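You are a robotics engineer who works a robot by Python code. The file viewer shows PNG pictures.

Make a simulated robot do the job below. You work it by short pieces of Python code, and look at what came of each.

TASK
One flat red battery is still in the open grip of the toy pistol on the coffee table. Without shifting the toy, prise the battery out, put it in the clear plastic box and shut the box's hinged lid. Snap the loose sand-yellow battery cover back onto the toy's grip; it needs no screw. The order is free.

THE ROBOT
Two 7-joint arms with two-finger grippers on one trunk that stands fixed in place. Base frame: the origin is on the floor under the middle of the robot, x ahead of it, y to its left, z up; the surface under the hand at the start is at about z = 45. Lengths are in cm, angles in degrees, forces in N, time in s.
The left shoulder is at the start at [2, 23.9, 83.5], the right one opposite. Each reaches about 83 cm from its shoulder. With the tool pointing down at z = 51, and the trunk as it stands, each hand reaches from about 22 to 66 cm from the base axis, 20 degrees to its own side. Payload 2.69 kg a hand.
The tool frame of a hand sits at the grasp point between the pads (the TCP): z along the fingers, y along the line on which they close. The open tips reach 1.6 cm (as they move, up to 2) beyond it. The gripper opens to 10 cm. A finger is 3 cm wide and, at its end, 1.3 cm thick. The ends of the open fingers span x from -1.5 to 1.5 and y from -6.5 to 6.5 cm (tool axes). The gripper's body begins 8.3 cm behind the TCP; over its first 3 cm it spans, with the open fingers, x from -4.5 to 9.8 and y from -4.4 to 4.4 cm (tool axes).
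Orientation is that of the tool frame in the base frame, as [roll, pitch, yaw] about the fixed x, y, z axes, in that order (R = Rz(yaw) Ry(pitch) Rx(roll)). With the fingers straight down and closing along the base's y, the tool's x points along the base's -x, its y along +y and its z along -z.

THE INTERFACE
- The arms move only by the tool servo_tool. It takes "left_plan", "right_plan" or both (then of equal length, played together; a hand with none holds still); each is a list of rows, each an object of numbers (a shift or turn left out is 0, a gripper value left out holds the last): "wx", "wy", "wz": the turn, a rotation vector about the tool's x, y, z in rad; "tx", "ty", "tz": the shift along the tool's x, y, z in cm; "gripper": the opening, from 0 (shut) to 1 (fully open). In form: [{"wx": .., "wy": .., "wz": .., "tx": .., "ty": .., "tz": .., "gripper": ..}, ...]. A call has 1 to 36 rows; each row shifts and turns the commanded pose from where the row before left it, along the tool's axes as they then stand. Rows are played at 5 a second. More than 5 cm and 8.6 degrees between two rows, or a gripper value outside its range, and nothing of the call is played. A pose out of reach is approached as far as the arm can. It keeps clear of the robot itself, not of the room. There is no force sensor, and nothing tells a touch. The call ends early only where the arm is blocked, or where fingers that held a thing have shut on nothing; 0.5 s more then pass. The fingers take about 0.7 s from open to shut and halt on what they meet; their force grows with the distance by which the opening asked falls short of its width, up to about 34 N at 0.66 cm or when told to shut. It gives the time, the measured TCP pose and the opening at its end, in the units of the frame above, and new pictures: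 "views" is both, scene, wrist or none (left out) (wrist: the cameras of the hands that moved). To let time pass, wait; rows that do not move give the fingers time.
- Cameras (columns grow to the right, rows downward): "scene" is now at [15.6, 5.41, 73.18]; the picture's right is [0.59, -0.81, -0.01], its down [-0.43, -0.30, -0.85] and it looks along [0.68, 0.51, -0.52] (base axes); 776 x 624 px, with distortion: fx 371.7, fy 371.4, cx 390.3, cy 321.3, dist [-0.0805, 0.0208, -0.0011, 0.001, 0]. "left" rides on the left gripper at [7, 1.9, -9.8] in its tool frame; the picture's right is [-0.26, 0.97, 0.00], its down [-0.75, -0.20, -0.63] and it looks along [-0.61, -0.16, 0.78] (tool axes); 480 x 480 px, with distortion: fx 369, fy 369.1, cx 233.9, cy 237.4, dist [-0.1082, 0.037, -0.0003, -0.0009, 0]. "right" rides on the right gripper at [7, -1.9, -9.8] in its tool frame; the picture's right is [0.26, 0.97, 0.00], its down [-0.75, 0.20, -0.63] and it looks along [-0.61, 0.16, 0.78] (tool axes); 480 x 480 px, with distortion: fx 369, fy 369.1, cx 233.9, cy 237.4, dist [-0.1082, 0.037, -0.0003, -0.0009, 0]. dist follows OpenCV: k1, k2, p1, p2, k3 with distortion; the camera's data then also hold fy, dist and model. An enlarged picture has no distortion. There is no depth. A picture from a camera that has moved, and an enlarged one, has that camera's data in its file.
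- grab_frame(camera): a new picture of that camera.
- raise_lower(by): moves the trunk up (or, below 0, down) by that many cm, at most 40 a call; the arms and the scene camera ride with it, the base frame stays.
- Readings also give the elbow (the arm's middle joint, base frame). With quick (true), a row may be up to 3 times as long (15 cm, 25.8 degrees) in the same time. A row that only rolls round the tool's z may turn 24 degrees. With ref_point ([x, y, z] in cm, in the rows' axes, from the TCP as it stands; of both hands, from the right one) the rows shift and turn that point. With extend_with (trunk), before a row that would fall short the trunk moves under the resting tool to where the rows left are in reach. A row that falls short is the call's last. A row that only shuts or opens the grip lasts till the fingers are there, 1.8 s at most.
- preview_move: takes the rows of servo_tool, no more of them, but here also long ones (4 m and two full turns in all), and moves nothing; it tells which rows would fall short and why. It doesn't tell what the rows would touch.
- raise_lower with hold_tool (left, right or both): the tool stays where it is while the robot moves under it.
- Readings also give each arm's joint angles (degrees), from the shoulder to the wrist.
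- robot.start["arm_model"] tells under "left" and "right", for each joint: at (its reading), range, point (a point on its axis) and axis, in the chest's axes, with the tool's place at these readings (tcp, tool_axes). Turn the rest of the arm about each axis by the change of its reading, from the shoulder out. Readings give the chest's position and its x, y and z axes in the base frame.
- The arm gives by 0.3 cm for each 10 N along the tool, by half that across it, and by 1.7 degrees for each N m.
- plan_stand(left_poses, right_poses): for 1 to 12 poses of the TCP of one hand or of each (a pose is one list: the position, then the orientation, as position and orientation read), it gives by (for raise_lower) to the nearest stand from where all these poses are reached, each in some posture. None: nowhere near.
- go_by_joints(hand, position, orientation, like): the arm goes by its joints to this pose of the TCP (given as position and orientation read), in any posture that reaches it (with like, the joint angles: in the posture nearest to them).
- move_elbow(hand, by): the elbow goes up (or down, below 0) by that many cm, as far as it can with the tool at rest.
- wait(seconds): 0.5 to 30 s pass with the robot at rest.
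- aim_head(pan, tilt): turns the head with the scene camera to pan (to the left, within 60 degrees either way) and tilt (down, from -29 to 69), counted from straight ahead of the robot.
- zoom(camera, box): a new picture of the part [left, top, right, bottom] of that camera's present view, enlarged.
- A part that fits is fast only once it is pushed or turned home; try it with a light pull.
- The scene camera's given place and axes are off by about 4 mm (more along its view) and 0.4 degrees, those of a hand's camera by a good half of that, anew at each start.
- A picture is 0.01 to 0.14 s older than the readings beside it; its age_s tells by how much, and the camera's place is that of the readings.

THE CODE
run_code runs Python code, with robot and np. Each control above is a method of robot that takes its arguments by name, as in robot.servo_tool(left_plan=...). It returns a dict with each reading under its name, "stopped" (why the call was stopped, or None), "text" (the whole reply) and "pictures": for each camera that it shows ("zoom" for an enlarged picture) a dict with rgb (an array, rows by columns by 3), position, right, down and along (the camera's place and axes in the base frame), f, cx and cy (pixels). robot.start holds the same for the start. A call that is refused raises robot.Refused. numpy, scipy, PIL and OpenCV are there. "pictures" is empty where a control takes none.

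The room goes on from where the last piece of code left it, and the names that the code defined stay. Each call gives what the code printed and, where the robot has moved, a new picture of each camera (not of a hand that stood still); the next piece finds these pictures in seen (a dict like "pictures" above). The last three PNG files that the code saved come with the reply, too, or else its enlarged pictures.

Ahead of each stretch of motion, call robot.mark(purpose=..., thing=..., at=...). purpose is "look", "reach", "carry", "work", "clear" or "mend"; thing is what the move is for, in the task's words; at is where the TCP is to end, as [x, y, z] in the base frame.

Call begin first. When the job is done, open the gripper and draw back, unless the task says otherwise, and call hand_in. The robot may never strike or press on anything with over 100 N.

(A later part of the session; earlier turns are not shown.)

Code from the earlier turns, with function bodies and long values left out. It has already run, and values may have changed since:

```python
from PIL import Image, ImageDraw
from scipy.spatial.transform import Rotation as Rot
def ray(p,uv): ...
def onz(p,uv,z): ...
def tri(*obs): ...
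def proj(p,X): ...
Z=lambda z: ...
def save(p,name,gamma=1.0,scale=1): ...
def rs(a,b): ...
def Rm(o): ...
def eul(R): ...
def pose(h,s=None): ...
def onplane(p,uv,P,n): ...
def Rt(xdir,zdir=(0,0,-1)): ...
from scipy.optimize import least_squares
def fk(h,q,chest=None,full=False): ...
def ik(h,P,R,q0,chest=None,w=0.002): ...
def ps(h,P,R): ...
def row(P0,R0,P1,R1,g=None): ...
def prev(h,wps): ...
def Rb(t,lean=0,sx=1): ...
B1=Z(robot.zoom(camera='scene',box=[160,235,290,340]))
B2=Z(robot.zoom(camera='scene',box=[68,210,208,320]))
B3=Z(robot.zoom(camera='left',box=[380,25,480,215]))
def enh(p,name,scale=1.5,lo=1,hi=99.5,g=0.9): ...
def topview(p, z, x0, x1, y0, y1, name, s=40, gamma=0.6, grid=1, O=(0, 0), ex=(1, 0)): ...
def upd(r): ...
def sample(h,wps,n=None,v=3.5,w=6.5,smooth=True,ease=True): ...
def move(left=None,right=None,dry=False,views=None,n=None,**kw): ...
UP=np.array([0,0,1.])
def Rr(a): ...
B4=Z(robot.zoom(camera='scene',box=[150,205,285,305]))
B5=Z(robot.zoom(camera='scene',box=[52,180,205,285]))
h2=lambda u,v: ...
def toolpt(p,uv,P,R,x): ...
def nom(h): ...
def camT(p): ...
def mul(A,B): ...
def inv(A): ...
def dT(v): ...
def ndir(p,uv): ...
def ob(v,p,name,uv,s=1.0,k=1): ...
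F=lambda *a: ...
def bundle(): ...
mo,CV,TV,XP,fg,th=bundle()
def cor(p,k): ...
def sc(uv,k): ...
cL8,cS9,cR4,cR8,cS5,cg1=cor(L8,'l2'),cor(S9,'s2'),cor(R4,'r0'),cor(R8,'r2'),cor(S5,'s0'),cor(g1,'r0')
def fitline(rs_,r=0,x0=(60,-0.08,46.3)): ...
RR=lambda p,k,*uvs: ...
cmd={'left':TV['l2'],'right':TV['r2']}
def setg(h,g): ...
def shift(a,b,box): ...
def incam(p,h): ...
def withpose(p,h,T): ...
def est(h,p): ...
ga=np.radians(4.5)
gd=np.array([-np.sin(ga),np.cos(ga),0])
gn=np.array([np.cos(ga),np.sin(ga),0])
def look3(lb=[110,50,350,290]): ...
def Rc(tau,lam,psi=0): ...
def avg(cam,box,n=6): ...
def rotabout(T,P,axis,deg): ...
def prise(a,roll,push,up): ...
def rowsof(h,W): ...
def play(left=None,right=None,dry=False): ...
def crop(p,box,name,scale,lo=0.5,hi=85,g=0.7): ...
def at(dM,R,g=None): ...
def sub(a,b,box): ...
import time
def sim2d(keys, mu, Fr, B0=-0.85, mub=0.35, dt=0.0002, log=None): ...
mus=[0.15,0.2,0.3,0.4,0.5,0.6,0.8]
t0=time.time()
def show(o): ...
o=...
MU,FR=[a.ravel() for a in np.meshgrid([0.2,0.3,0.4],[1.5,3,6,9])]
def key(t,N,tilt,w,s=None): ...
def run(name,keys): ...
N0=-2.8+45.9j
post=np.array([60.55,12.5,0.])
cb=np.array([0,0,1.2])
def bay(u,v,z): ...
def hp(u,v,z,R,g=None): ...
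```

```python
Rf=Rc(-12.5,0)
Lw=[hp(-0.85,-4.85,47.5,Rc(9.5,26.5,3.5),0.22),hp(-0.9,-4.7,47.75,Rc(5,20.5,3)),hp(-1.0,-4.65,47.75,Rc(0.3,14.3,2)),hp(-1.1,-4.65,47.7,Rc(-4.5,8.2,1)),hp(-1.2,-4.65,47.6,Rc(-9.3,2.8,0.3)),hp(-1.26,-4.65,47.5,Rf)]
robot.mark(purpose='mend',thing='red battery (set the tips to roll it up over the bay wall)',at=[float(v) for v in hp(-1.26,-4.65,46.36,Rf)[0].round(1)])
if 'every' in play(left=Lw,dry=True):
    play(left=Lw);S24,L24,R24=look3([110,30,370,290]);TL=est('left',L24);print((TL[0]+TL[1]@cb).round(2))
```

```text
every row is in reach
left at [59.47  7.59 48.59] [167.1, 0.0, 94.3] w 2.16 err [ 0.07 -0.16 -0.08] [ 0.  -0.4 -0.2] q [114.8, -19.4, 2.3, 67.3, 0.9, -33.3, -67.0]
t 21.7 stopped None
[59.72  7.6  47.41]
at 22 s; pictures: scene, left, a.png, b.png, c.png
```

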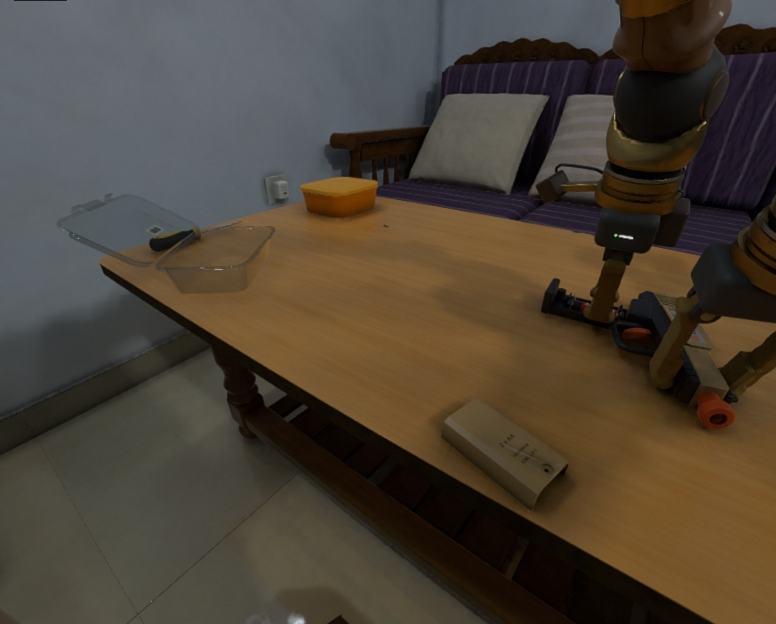

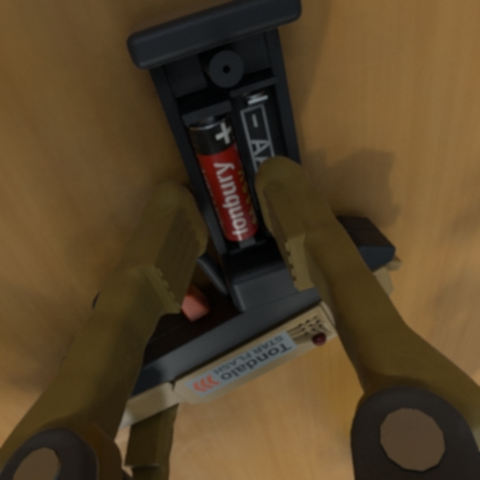

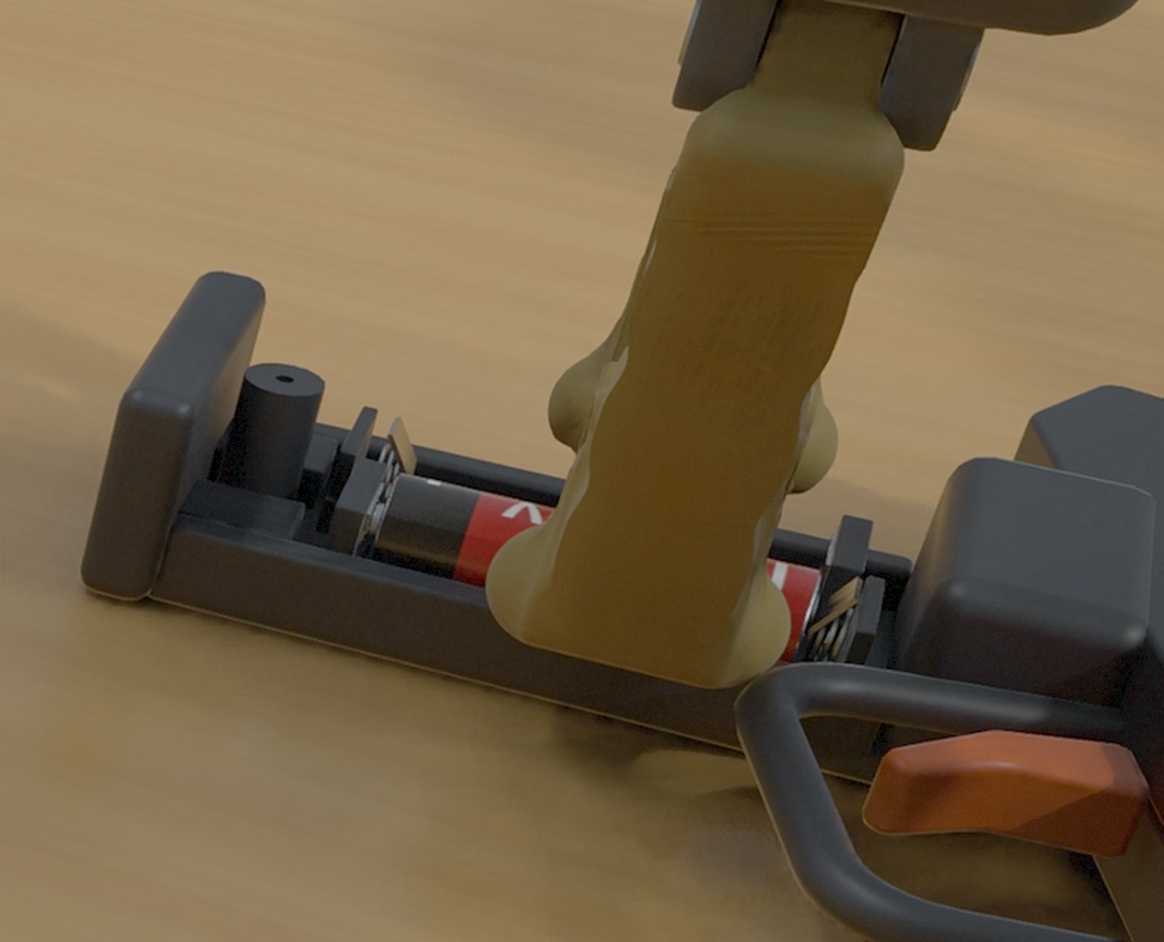

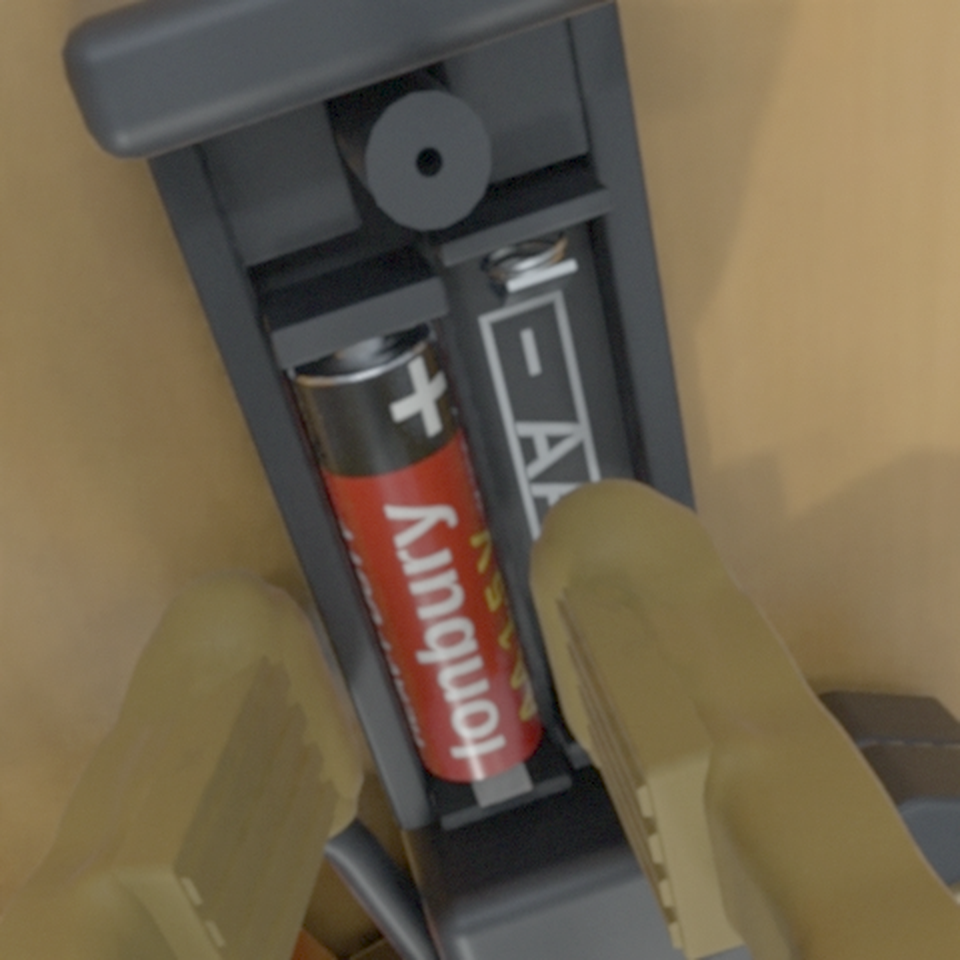

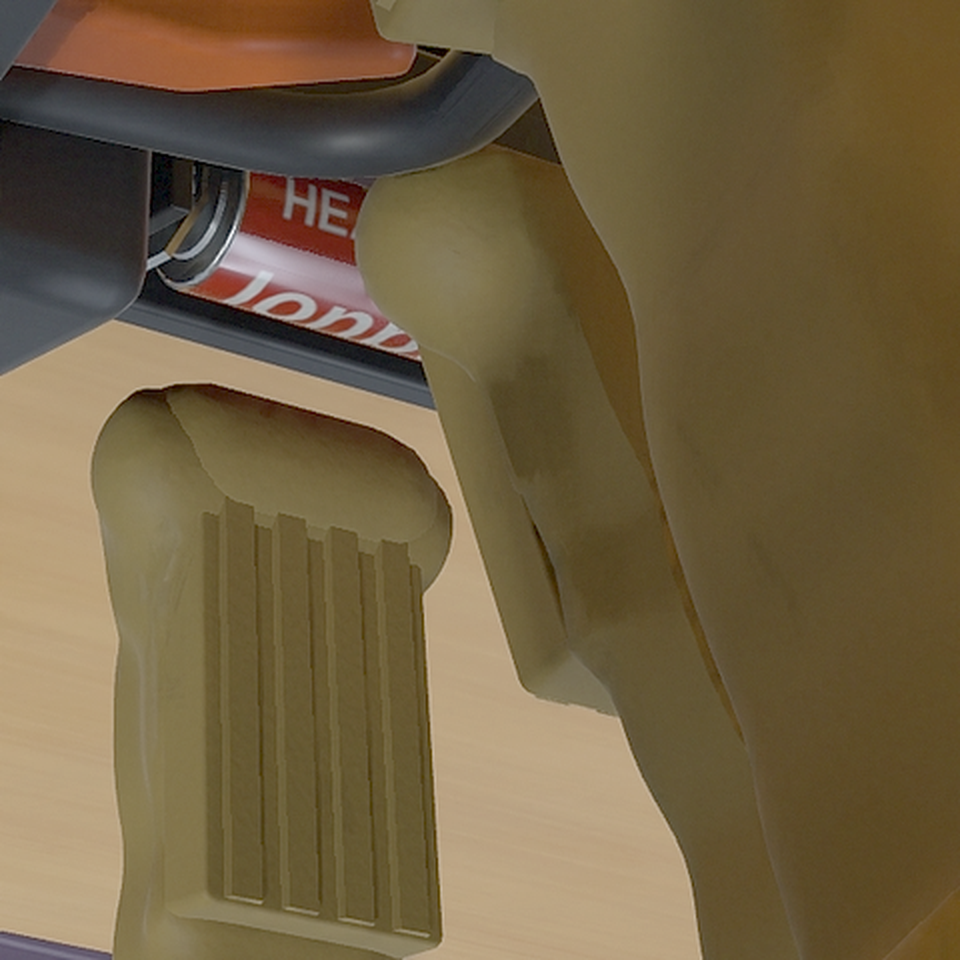

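```python
ga0=np.radians(4.2);Q0=Rot.from_euler('z',ga0).as_matrix();O0=np.r_[XP['post'][:2],0]
TM={k:Q0.T@(XP[k]-O0) for k in('post','minus','rect','lab0','lab1','lab2','lab3')}
TM['rectn']=Q0.T@(onz(cL8,h2(502,409),45.62)-O0)
TM['ramp']=Q0.T@(onz(cL8,h2(461,832),46.9)-O0)
print({k:v.round(2) for k,v in TM.items()})
def fittoy(ob_):
    def f(x):
        Q=Rot.from_euler('z',x[3],degrees=True).as_matrix()
        return np.concatenate([(proj(p,x[:3]+Q@TM[k])[0]-uv)/p['f']*700 for p,k,uv in ob_])
    s=least_squares(f,[60.5,12.5,0,4]);print('toy',s.x.round(2),s.fun.round(1));return s.x
L24b=Z(robot.zoom(camera='left',box=[170,290,330,420]));save(L24b,'a.png',0.6,2)
c=withpose(L24,'left',TL)
x=fittoy([(c,'post',h2(429,161)),(c,'minus',h2(530,352)),(c,'rect',h2(558,294)),(c,'rectn',h2(482,318)),(c,'ramp',h2(480,807))])
print('guard',[ (Q0.T@(onz(cL8,h2(*uv),46.65)-O0)).round(2) for uv in[(262,793),(310,797),(350,815),(380,850),(400,890)]])
print('wall out',[onz(c,h2(*uv),46.15).round(2) for uv in[(149,160),(300,575),(400,825)]])
```

```text
{'post': array([ 0.  ,  0.  , 47.67]), 'minus': array([ 0.83, -2.54, 45.62]), 'rect': array([ 1.23, -2.04, 45.64]), 'lab0': array([ -5.46, -14.43,  48.16]), 'lab1': array([ -5.87, -12.8 ,  48.13]), 'lab2': array([ -0.06, -13.09,  48.15]), 'lab3': array([ -0.43, -11.47,  48.19]), 'rectn': array([ 0.41, -2.05, 45.62]), 'ramp': array([-1.17, -6.95, 46.9 ])}
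toy [60.52 12.38 -0.05  3.94] [-0.1  0.3  0.5  0.1  0.4 -0.9 -0.5  0.4 -0.3 -0.1]
guard [array([-3.67, -5.96, 46.65]), array([-3.06, -6.15, 46.65]), array([-2.62, -6.55, 46.65]), array([-2.37, -7.2 , 46.65]), array([-2.28, -7.93, 46.65])]
wall out [array([58.4 , 12.61, 46.15]), array([58.62,  8.46, 46.15]), array([58.91,  4.86, 46.15])]
at 22 s; pictures: a.png
```

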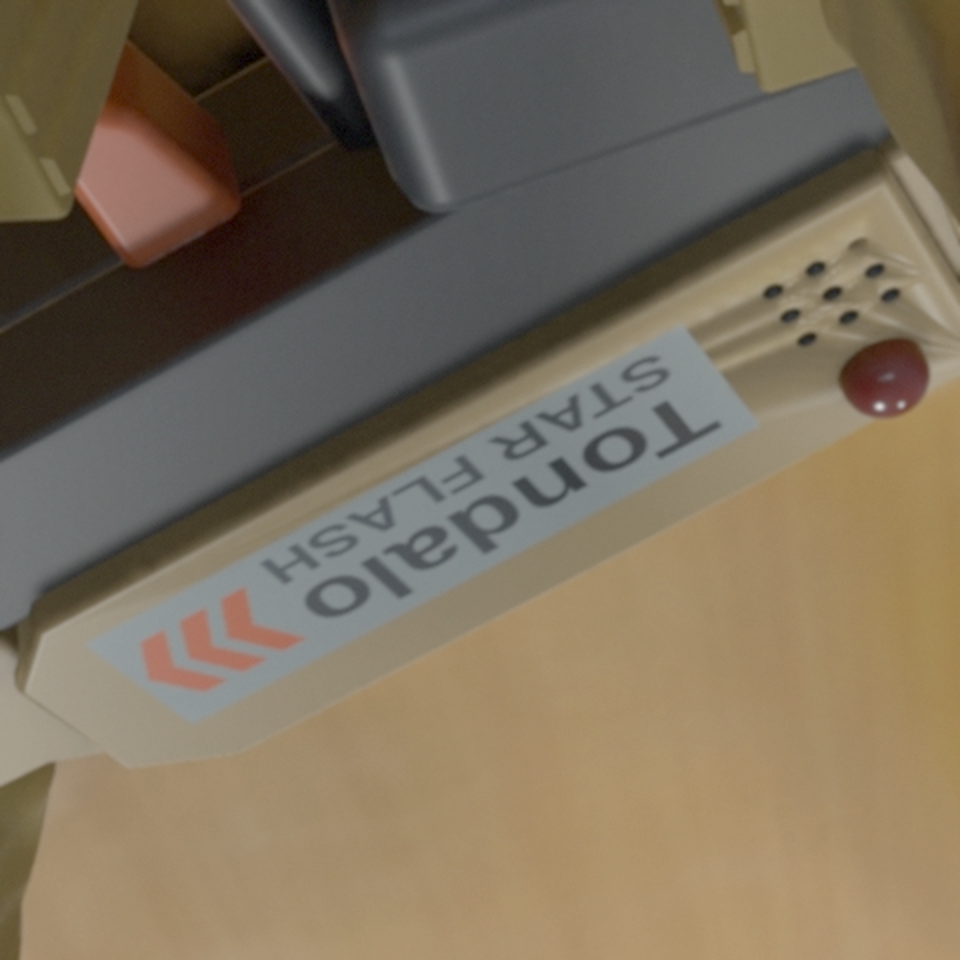

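```python
c2=withpose(L24b,'left',TL)
x=fittoy([(c,'post',h2(429,161)),(c,'minus',h2(530,352)),(c,'rect',h2(558,294)),(c,'rectn',h2(482,318)),(c,'ramp',h2(480,807))]+[(c2,f'lab{i}',h2(*uv)) for i,uv in enumerate([(191,724),(86,646),(757,423),(682,326)])])
def settoy(x):
    global post,ga,gd,gn
    post=np.array(x[:3]);ga=np.radians(x[3]);gd=np.array([-np.sin(ga),np.cos(ga),0]);gn=np.array([np.cos(ga),np.sin(ga),0])
settoy(x)
def inbay(P): return ((P-post)@np.stack([gn,gd,UP],1)).round(2)
print(inbay(TL[0]+TL[1]@cb))
cmd['left']=TL;Rf=Rc(-13,0)
Lw=[hp(-1.27,-4.52,47.15,Rf),hp(-1.28,-4.5,46.7,Rf),hp(-1.28,-4.5,46.32,Rf)]
if 'every' in play(left=Lw,dry=True):
    play(left=Lw);S25,L25,R25=look3([110,30,370,290]);TL=est('left',L25);Mb=inbay(TL[0]+TL[1]@cb);print(Mb)
    if Mb[2]<46.52:
        robot.mark(purpose='work',thing='red battery (prise its spring end up over the bay wall)',at=[float(v) for v in hp(-1.28,-4.5,47.1,Rf)[0].round(1)])
        setg('left',0.09);S26,L26,R26=look3([110,30,370,290]);TL=est('left',L26);print(inbay(TL[0]+TL[1]@cb))
```

```text
toy [60.53 12.36 -0.09  3.9 ] [ 0.   0.6  0.3  0.1  0.2 -0.9 -0.6  0.4 -0.6 -0.9  0.5  0.1 -0.9 -1.2  0.   1.   1.   0.6]
[-1.13 -4.69 47.5 ]
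every row is in reach
left at [59.34  7.93 47.55] [167.1, -0.1, 94.4] w 2.16 err [0.05 0.16 0.15] [0.1 0.1 0.5] q [113.4, -18.2, 3.8, 67.2, -3.4, -32.3, -64.3]
t 22.8 stopped None
[-1.16 -4.43 46.51]
left [59.04, 7.77, 47.33] [167.3, -0.1, 93.8] w 0.88 None t 23.3
[-1.47 -4.47 46.29]
at 23 s; pictures: scene, left, a.png, b.png, c.png
```

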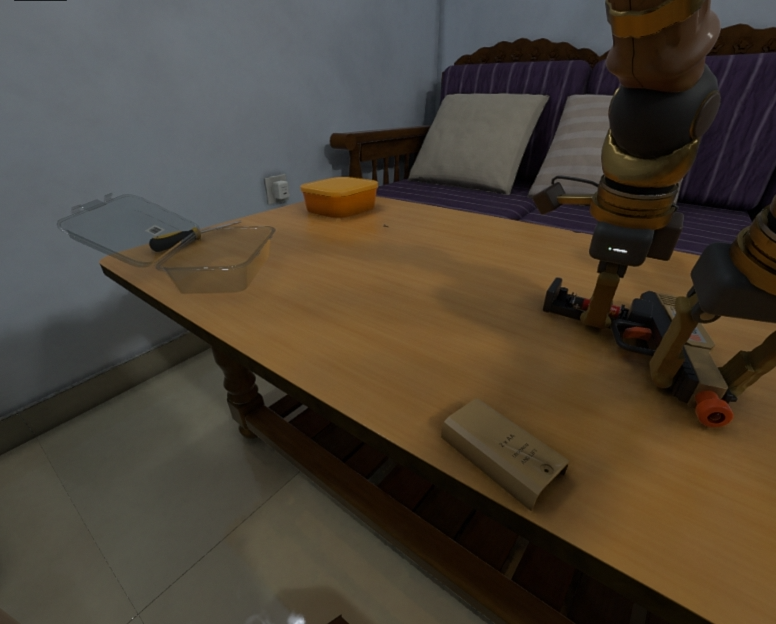

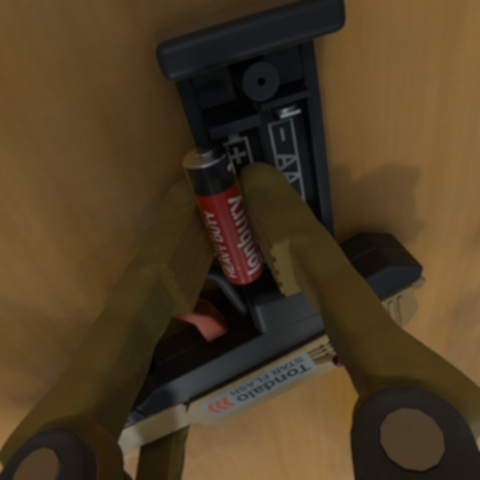

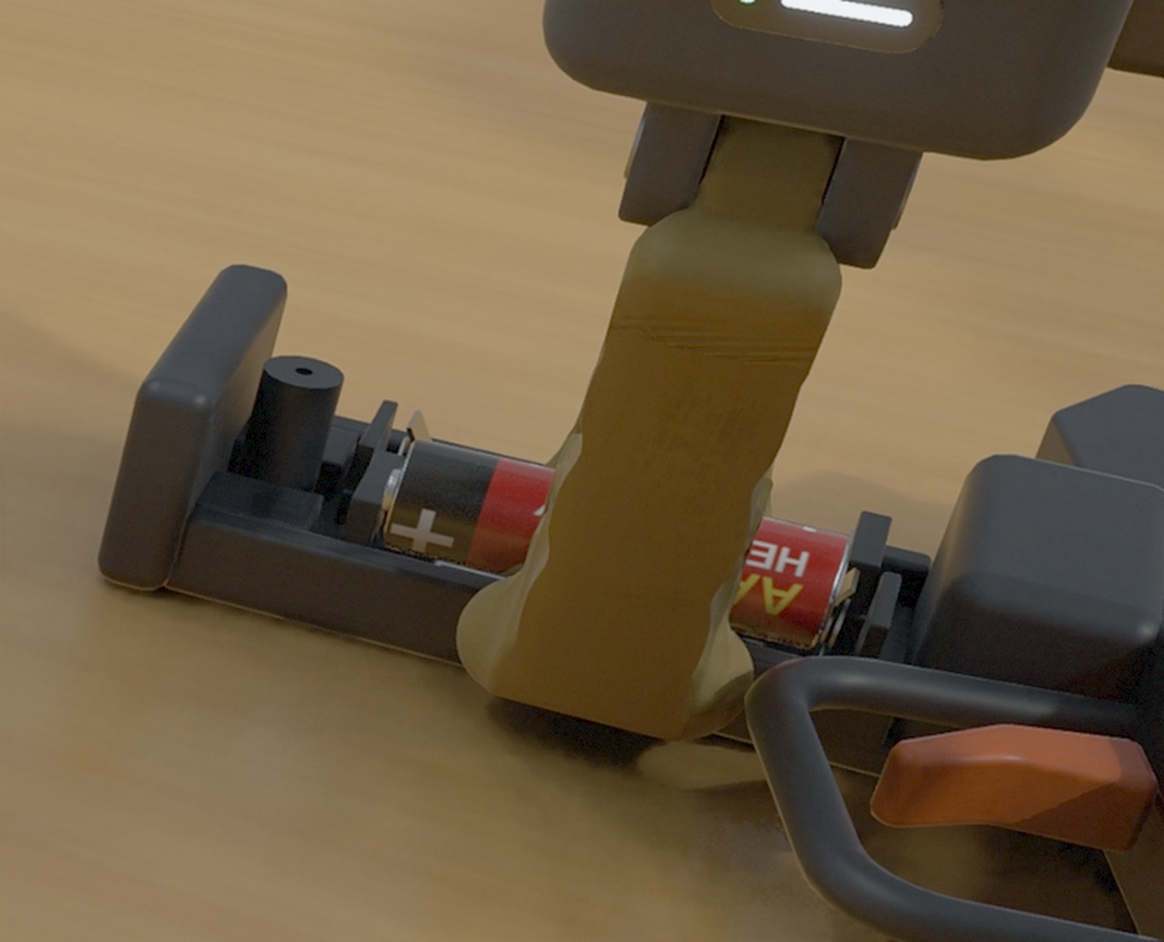

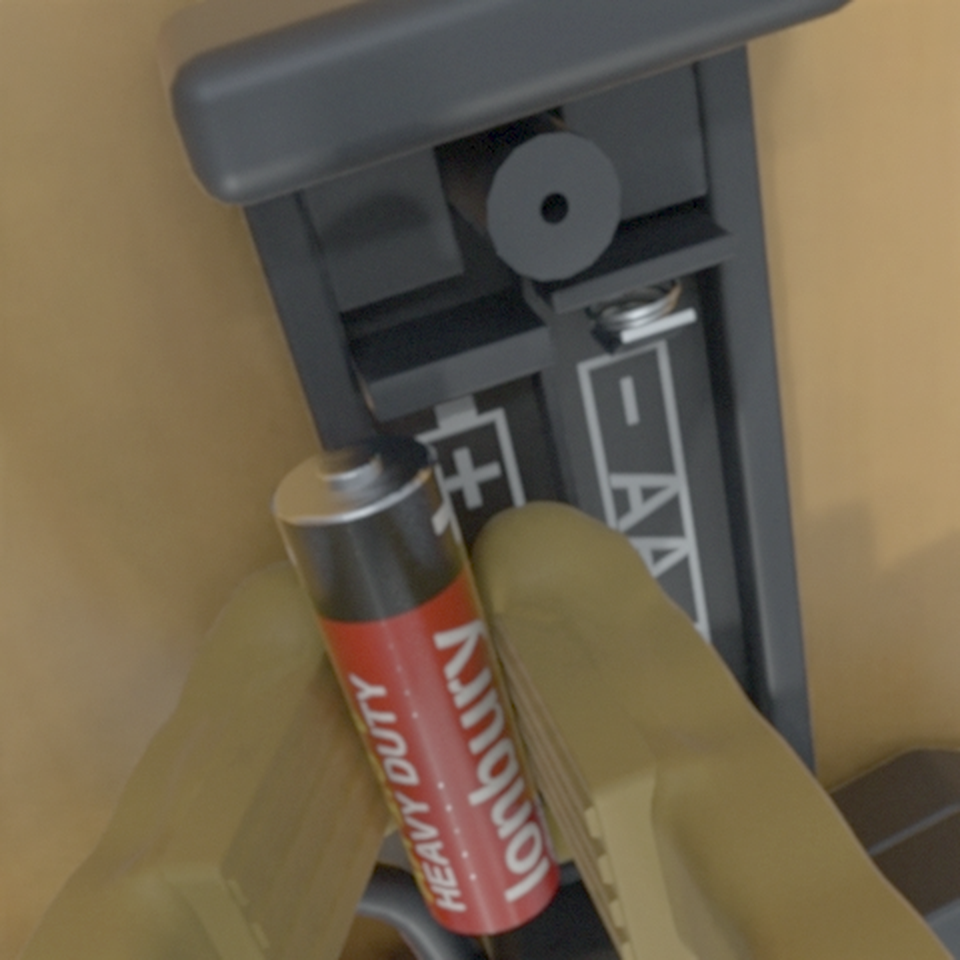

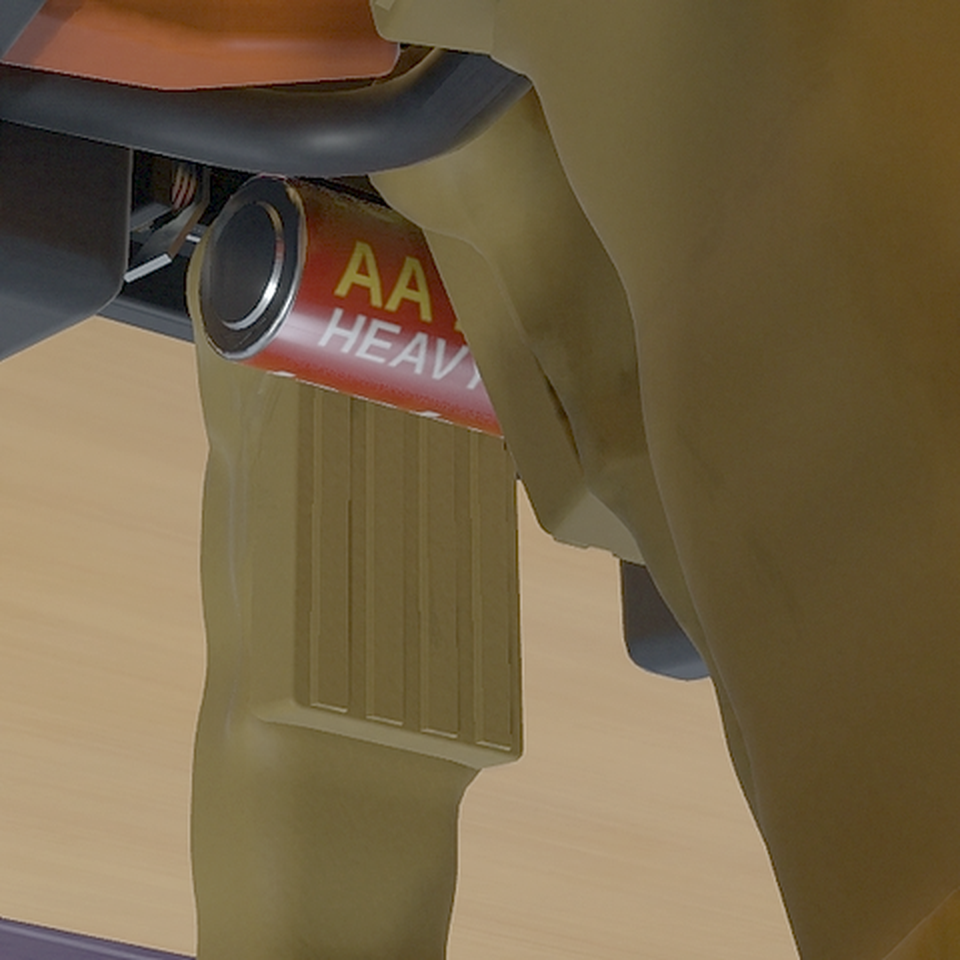

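```python
cB1,cB2,cB3,cB4,cB5=cor(B1,'s0'),cor(B2,'s0'),cor(B3,'l0'),cor(B4,'s1'),cor(B5,'s1')
# box frame: a along the hinge, b from the front to the hinge
def boxm(x):
    cx,cy,yw,A,Bw,z,th,dl=x;a=np.array([np.cos(np.radians(yw)),np.sin(np.radians(yw)),0]);b=np.cross(UP,a);C=np.array([cx,cy,z]);Hh=C+b*(Bw+dl)+0.15*UP
    l=-b*np.cos(np.radians(th))+UP*np.sin(np.radians(th));Cl=Hh+l*(Bw+dl)+0.15*np.cross(l,a)*np.sign(np.cross(-b,a)[2])
    return dict(near=(C-A*a,b),far=(C+A*a,b),front=(C-Bw*b,a),hinge=(C+Bw*b,a),lnear=(Cl-A*a,l),lfar=(Cl+A*a,l),lfront=(Cl+Bw*l,a)),C,a,b,Hh,Cl,l
bo=[]
def addb(p,k,n,*uvs):
    for uv in uvs: bo.append((n,)+ray(p,sc(uv,k)))
addb(cB1,1.5,'near',(200,645),(680,638));addb(cB1,1.5,'front',(885,557),(1010,350));addb(cB1,1.5,'far',(590,235),(980,229));addb(cB1,1.5,'hinge',(150,553),(380,335))
addb(cB3,2,'near',(560,432),(880,117));addb(cB3,2,'front',(690,730),(840,866))
addb(cB2,1.5,'lfar',(700,222),(1070,389));addb(cB2,1.5,'lfront',(120,430),(540,220));addb(cB2,1.5,'lnear',(200,566),(660,755))
def fitbox(x0):
    def f(x):
        L=boxm(x)[0];o=[(x[7]-0.3)/3]
        for n,c,d in bo:
            m=np.cross(L[n][1],d);o.append((L[n][0]-c)@m/np.linalg.norm(m))
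        return o
    s=least_squares(f,x0);print(s.x.round(2),s.fun.round(2));return s.x
bx=fitbox([38,50,45,7,5,49,155,0.3])
def rr(C,a,b,A,Bw,r=1.5):
    o=[]
    for k,(sa,sb) in enumerate([(1,1),(-1,1),(-1,-1),(1,-1)]):
        for t in np.linspace(0,90,6)+90*k:o.append(C+a*(sa*(A-r)+r*np.cos(np.radians(t)))+b*(sb*(Bw-r)+r*np.sin(np.radians(t))))
    return np.array(o+o[:1])
def overlay(p,name,curves,k=1.5,**kw):
    im=enh(p,name,k,**kw);d=ImageDraw.Draw(im)
    for cv in curves:d.line([tuple(v) for v in (proj(p,cv)+.5)*k-.5],fill=(255,0,0))
    im.save(name)
def boxcurves(x):
    L,C,a,b,Hh,Cl,l=boxm(x);return [rr(C,a,b,x[3],x[4]),rr(Cl,a,l,x[3],x[4])]
overlay(cB4,'a.png',boxcurves(bx));overlay(cB5,'b.png',boxcurves(bx));overlay(cB3,'c.png',boxcurves(bx),2)
L,C,ba,bb,Hh,Cl,l=boxm(bx);print('hinge',Hh.round(2),'lid front',L['lfront'][0].round(2))
print('bottom',[((onz(cB1,sc(uv,1.5),45.13)-C)@np.stack([ba,bb,UP],1)).round(2) for uv in[(305,826),(720,822),(855,770),(1022,470)]])
print('screwdriver',onz(cB2,sc((820,598),1.5),45.3).round(1),onz(cB1,sc((785,125),1.5),46.4).round(1))
```

```text
[ 42.56  56.41  38.4    8.73   6.08  49.25 149.39   0.29] [-0.    0.07  0.05  0.03  0.04 -0.05 -0.04 -0.03  0.03  0.04 -0.09 -0.03 -0.05 -0.03  0.09 -0.05  0.04 -0.01 -0.  ]
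hinge [38.61 61.4  49.4 ] lid front [31.9  69.86 55.61]
bottom [array([-7.4 ,  3.88, -4.12]), array([-7.52, -3.03, -4.12]), array([-5.91, -4.82, -4.12]), array([ 5.85, -4.86, -4.12])]
screwdriver [39.7 74.9 45.3] [57.6 74.6 46.4]
at 23 s; pictures: a.png, b.png, c.png
```

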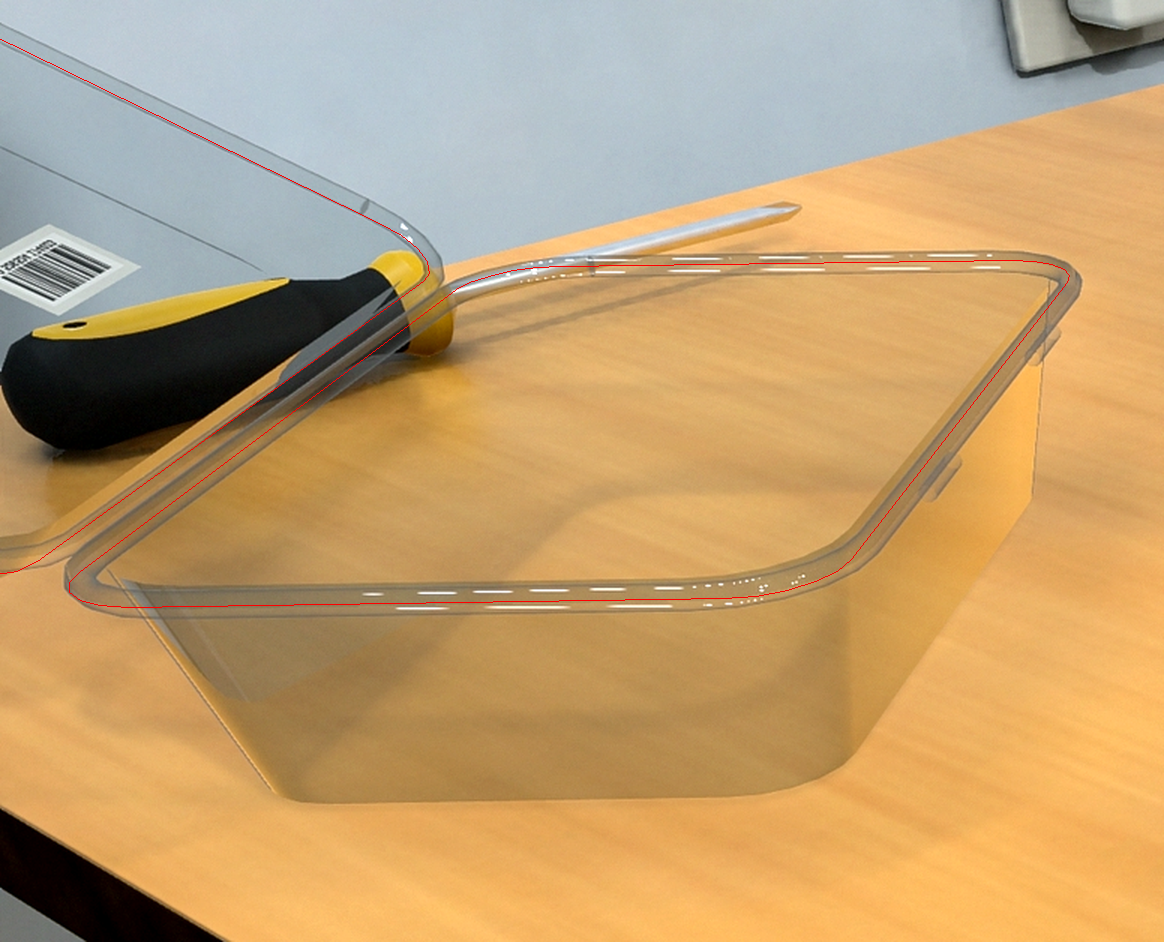

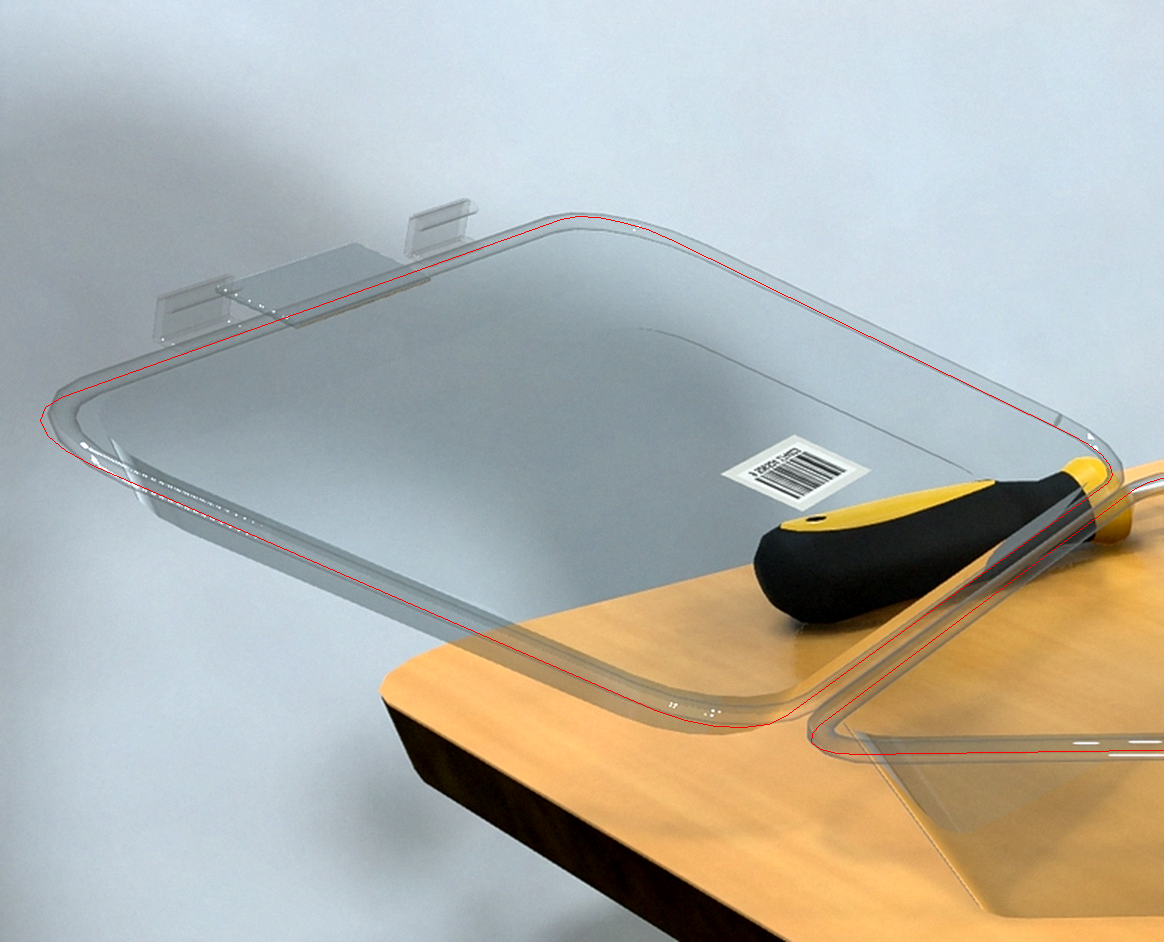

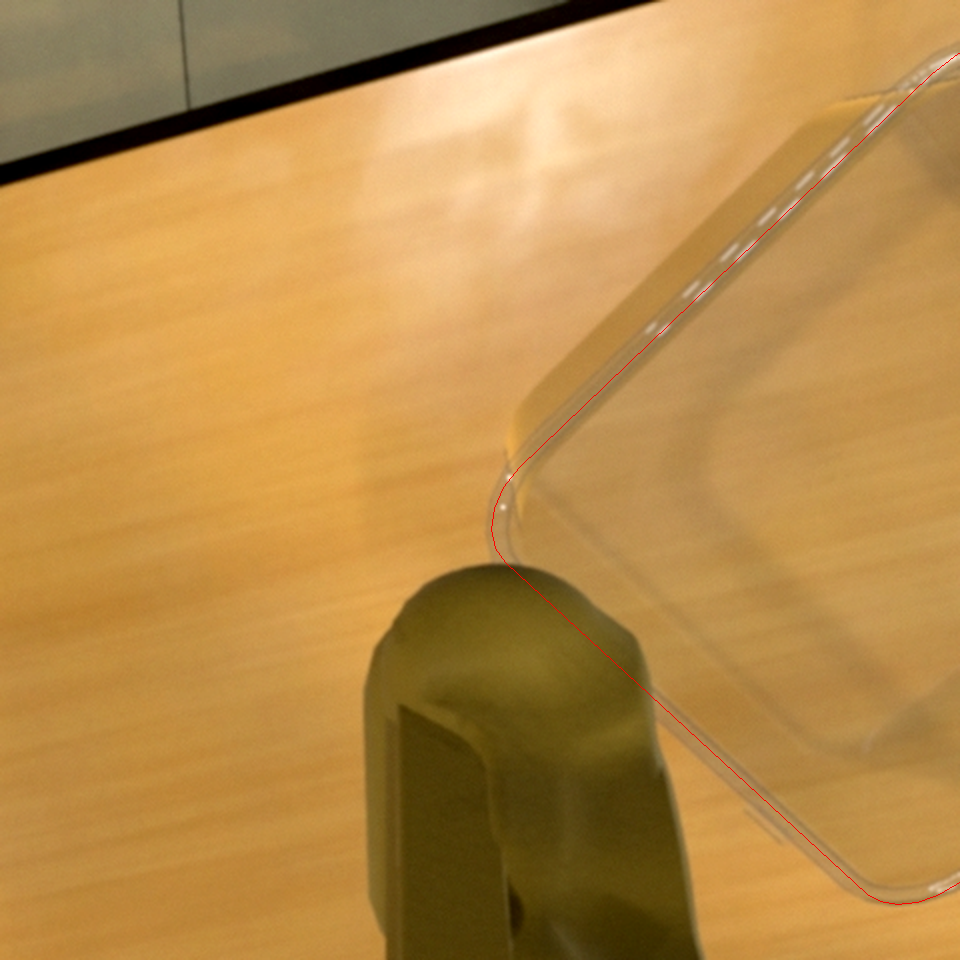

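```python
Rbox=Rt(bb);Pdrop=np.r_[(C-0.8*bb)[:2],47.35]
robot.mark(purpose='carry',thing='red battery (to the clear plastic box)',at=[float(v) for v in Pdrop.round(1)])
Lw=[hp(-1.55,-4.45,46.6,Rf),hp(-1.75,-4.4,47.3,Rf),hp(-1.9,-4.3,48.5,Rc(-11,0)),hp(-2.1,-3.9,50.0,Rc(-8,0))]
if 'every' in play(left=Lw,dry=True):
    play(left=Lw)
    S27=Z(robot.zoom(camera='scene',box=[532,255,652,345]));L27=Z(robot.zoom(camera='left',box=[110,80,350,320]))
    save(S27,'a.png',0.55,1.5);save(L27,'b.png',0.55,2)
```

```text
every row is in reach
left at [58.39  8.3  51.18] [171.9, -0.1, 93.8] w 0.88 err [-0.14 -0.02  0.08] [ 0.1 -0.1 -0.1] q [117.6, -15.6, 6.6, 67.3, -3.0, -40.7, -67.1]
t 24.6 stopped None
at 25 s; pictures: scene, left, a.png, b.png
```

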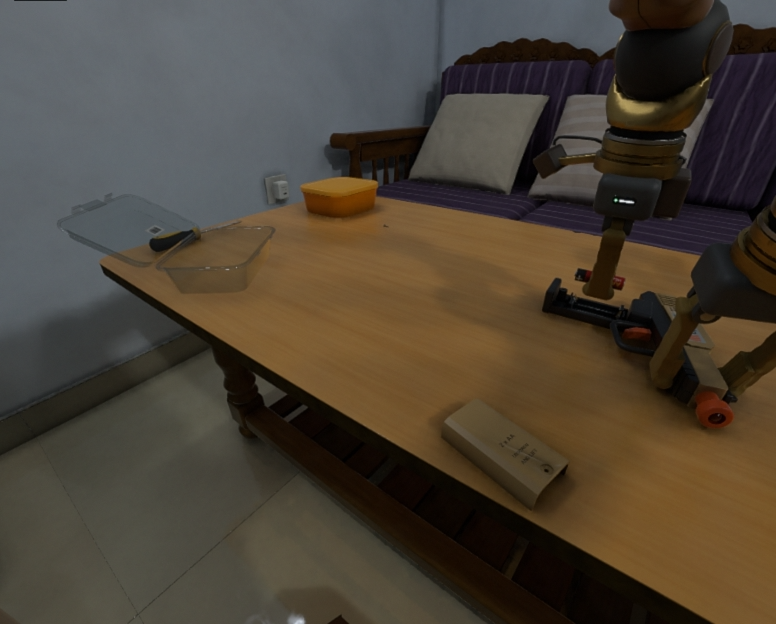

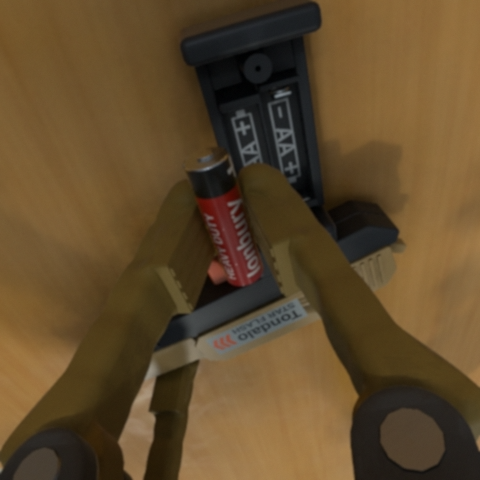

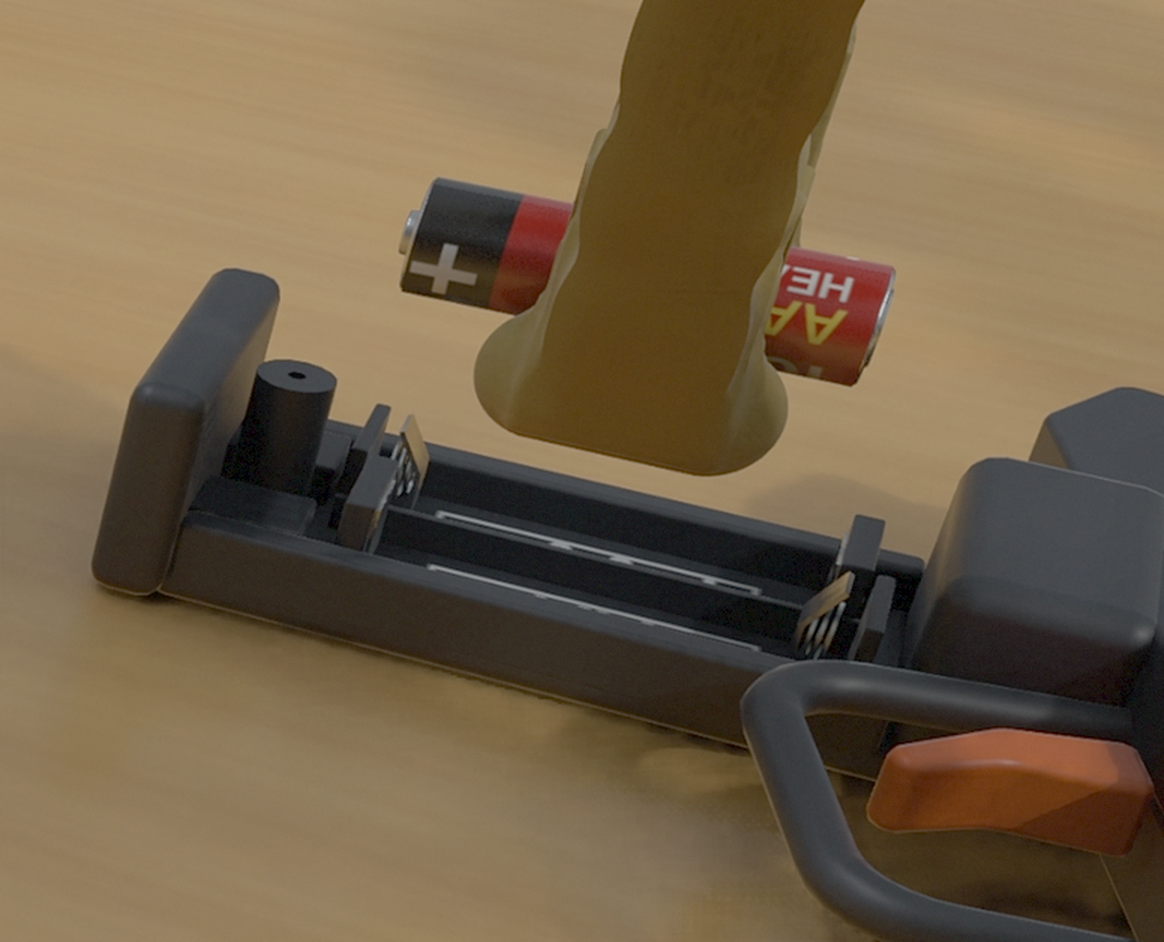

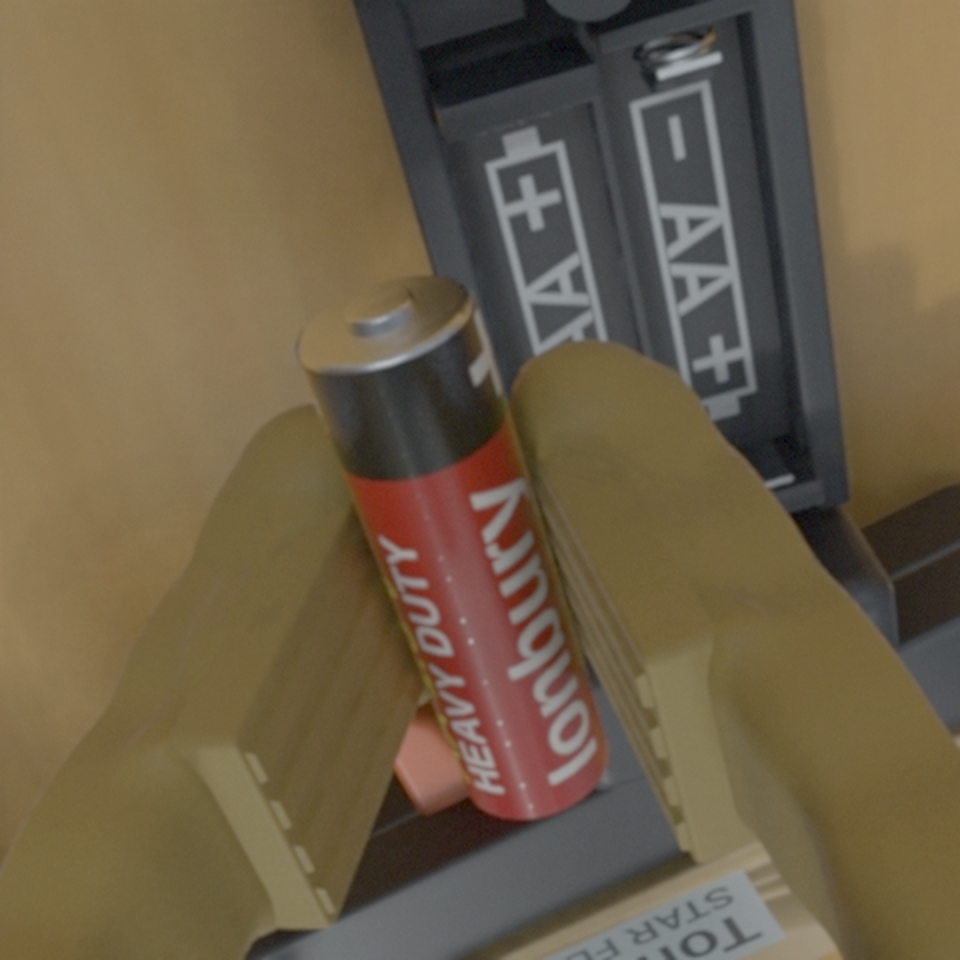

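```python
Pdrop[2]=47.4
Lw=[([57.2,12.5,54.0],Rc(-4,0,3)),([44.3,52.3,55.0],Rt(bb+0.05*ba)),(Pdrop+[0,0,4.8],Rbox),(Pdrop,Rbox)]
if 'every' in move(left=Lw,dry=True,v=3.0):
    move(left=Lw,v=3.0)
    S28=Z(robot.zoom(camera='scene',box=[150,205,285,305]));overlay(cor(S28,'s2'),'a.png',boxcurves(bx))
```

```text
19 rows: every row is in reach
left at [42.82 55.87 47.47] [-179.7, 0.1, 128.4] w 0.88 err [-0.24  0.09  0.07] [-0.3  0.2  0. ] q [124.9, 38.4, -15.2, 78.0, -10.5, -38.9, -83.9]
t 33.5 stopped None chest [1.39, -0.16, 77.88]
at 34 s; pictures: scene, left, a.png
```

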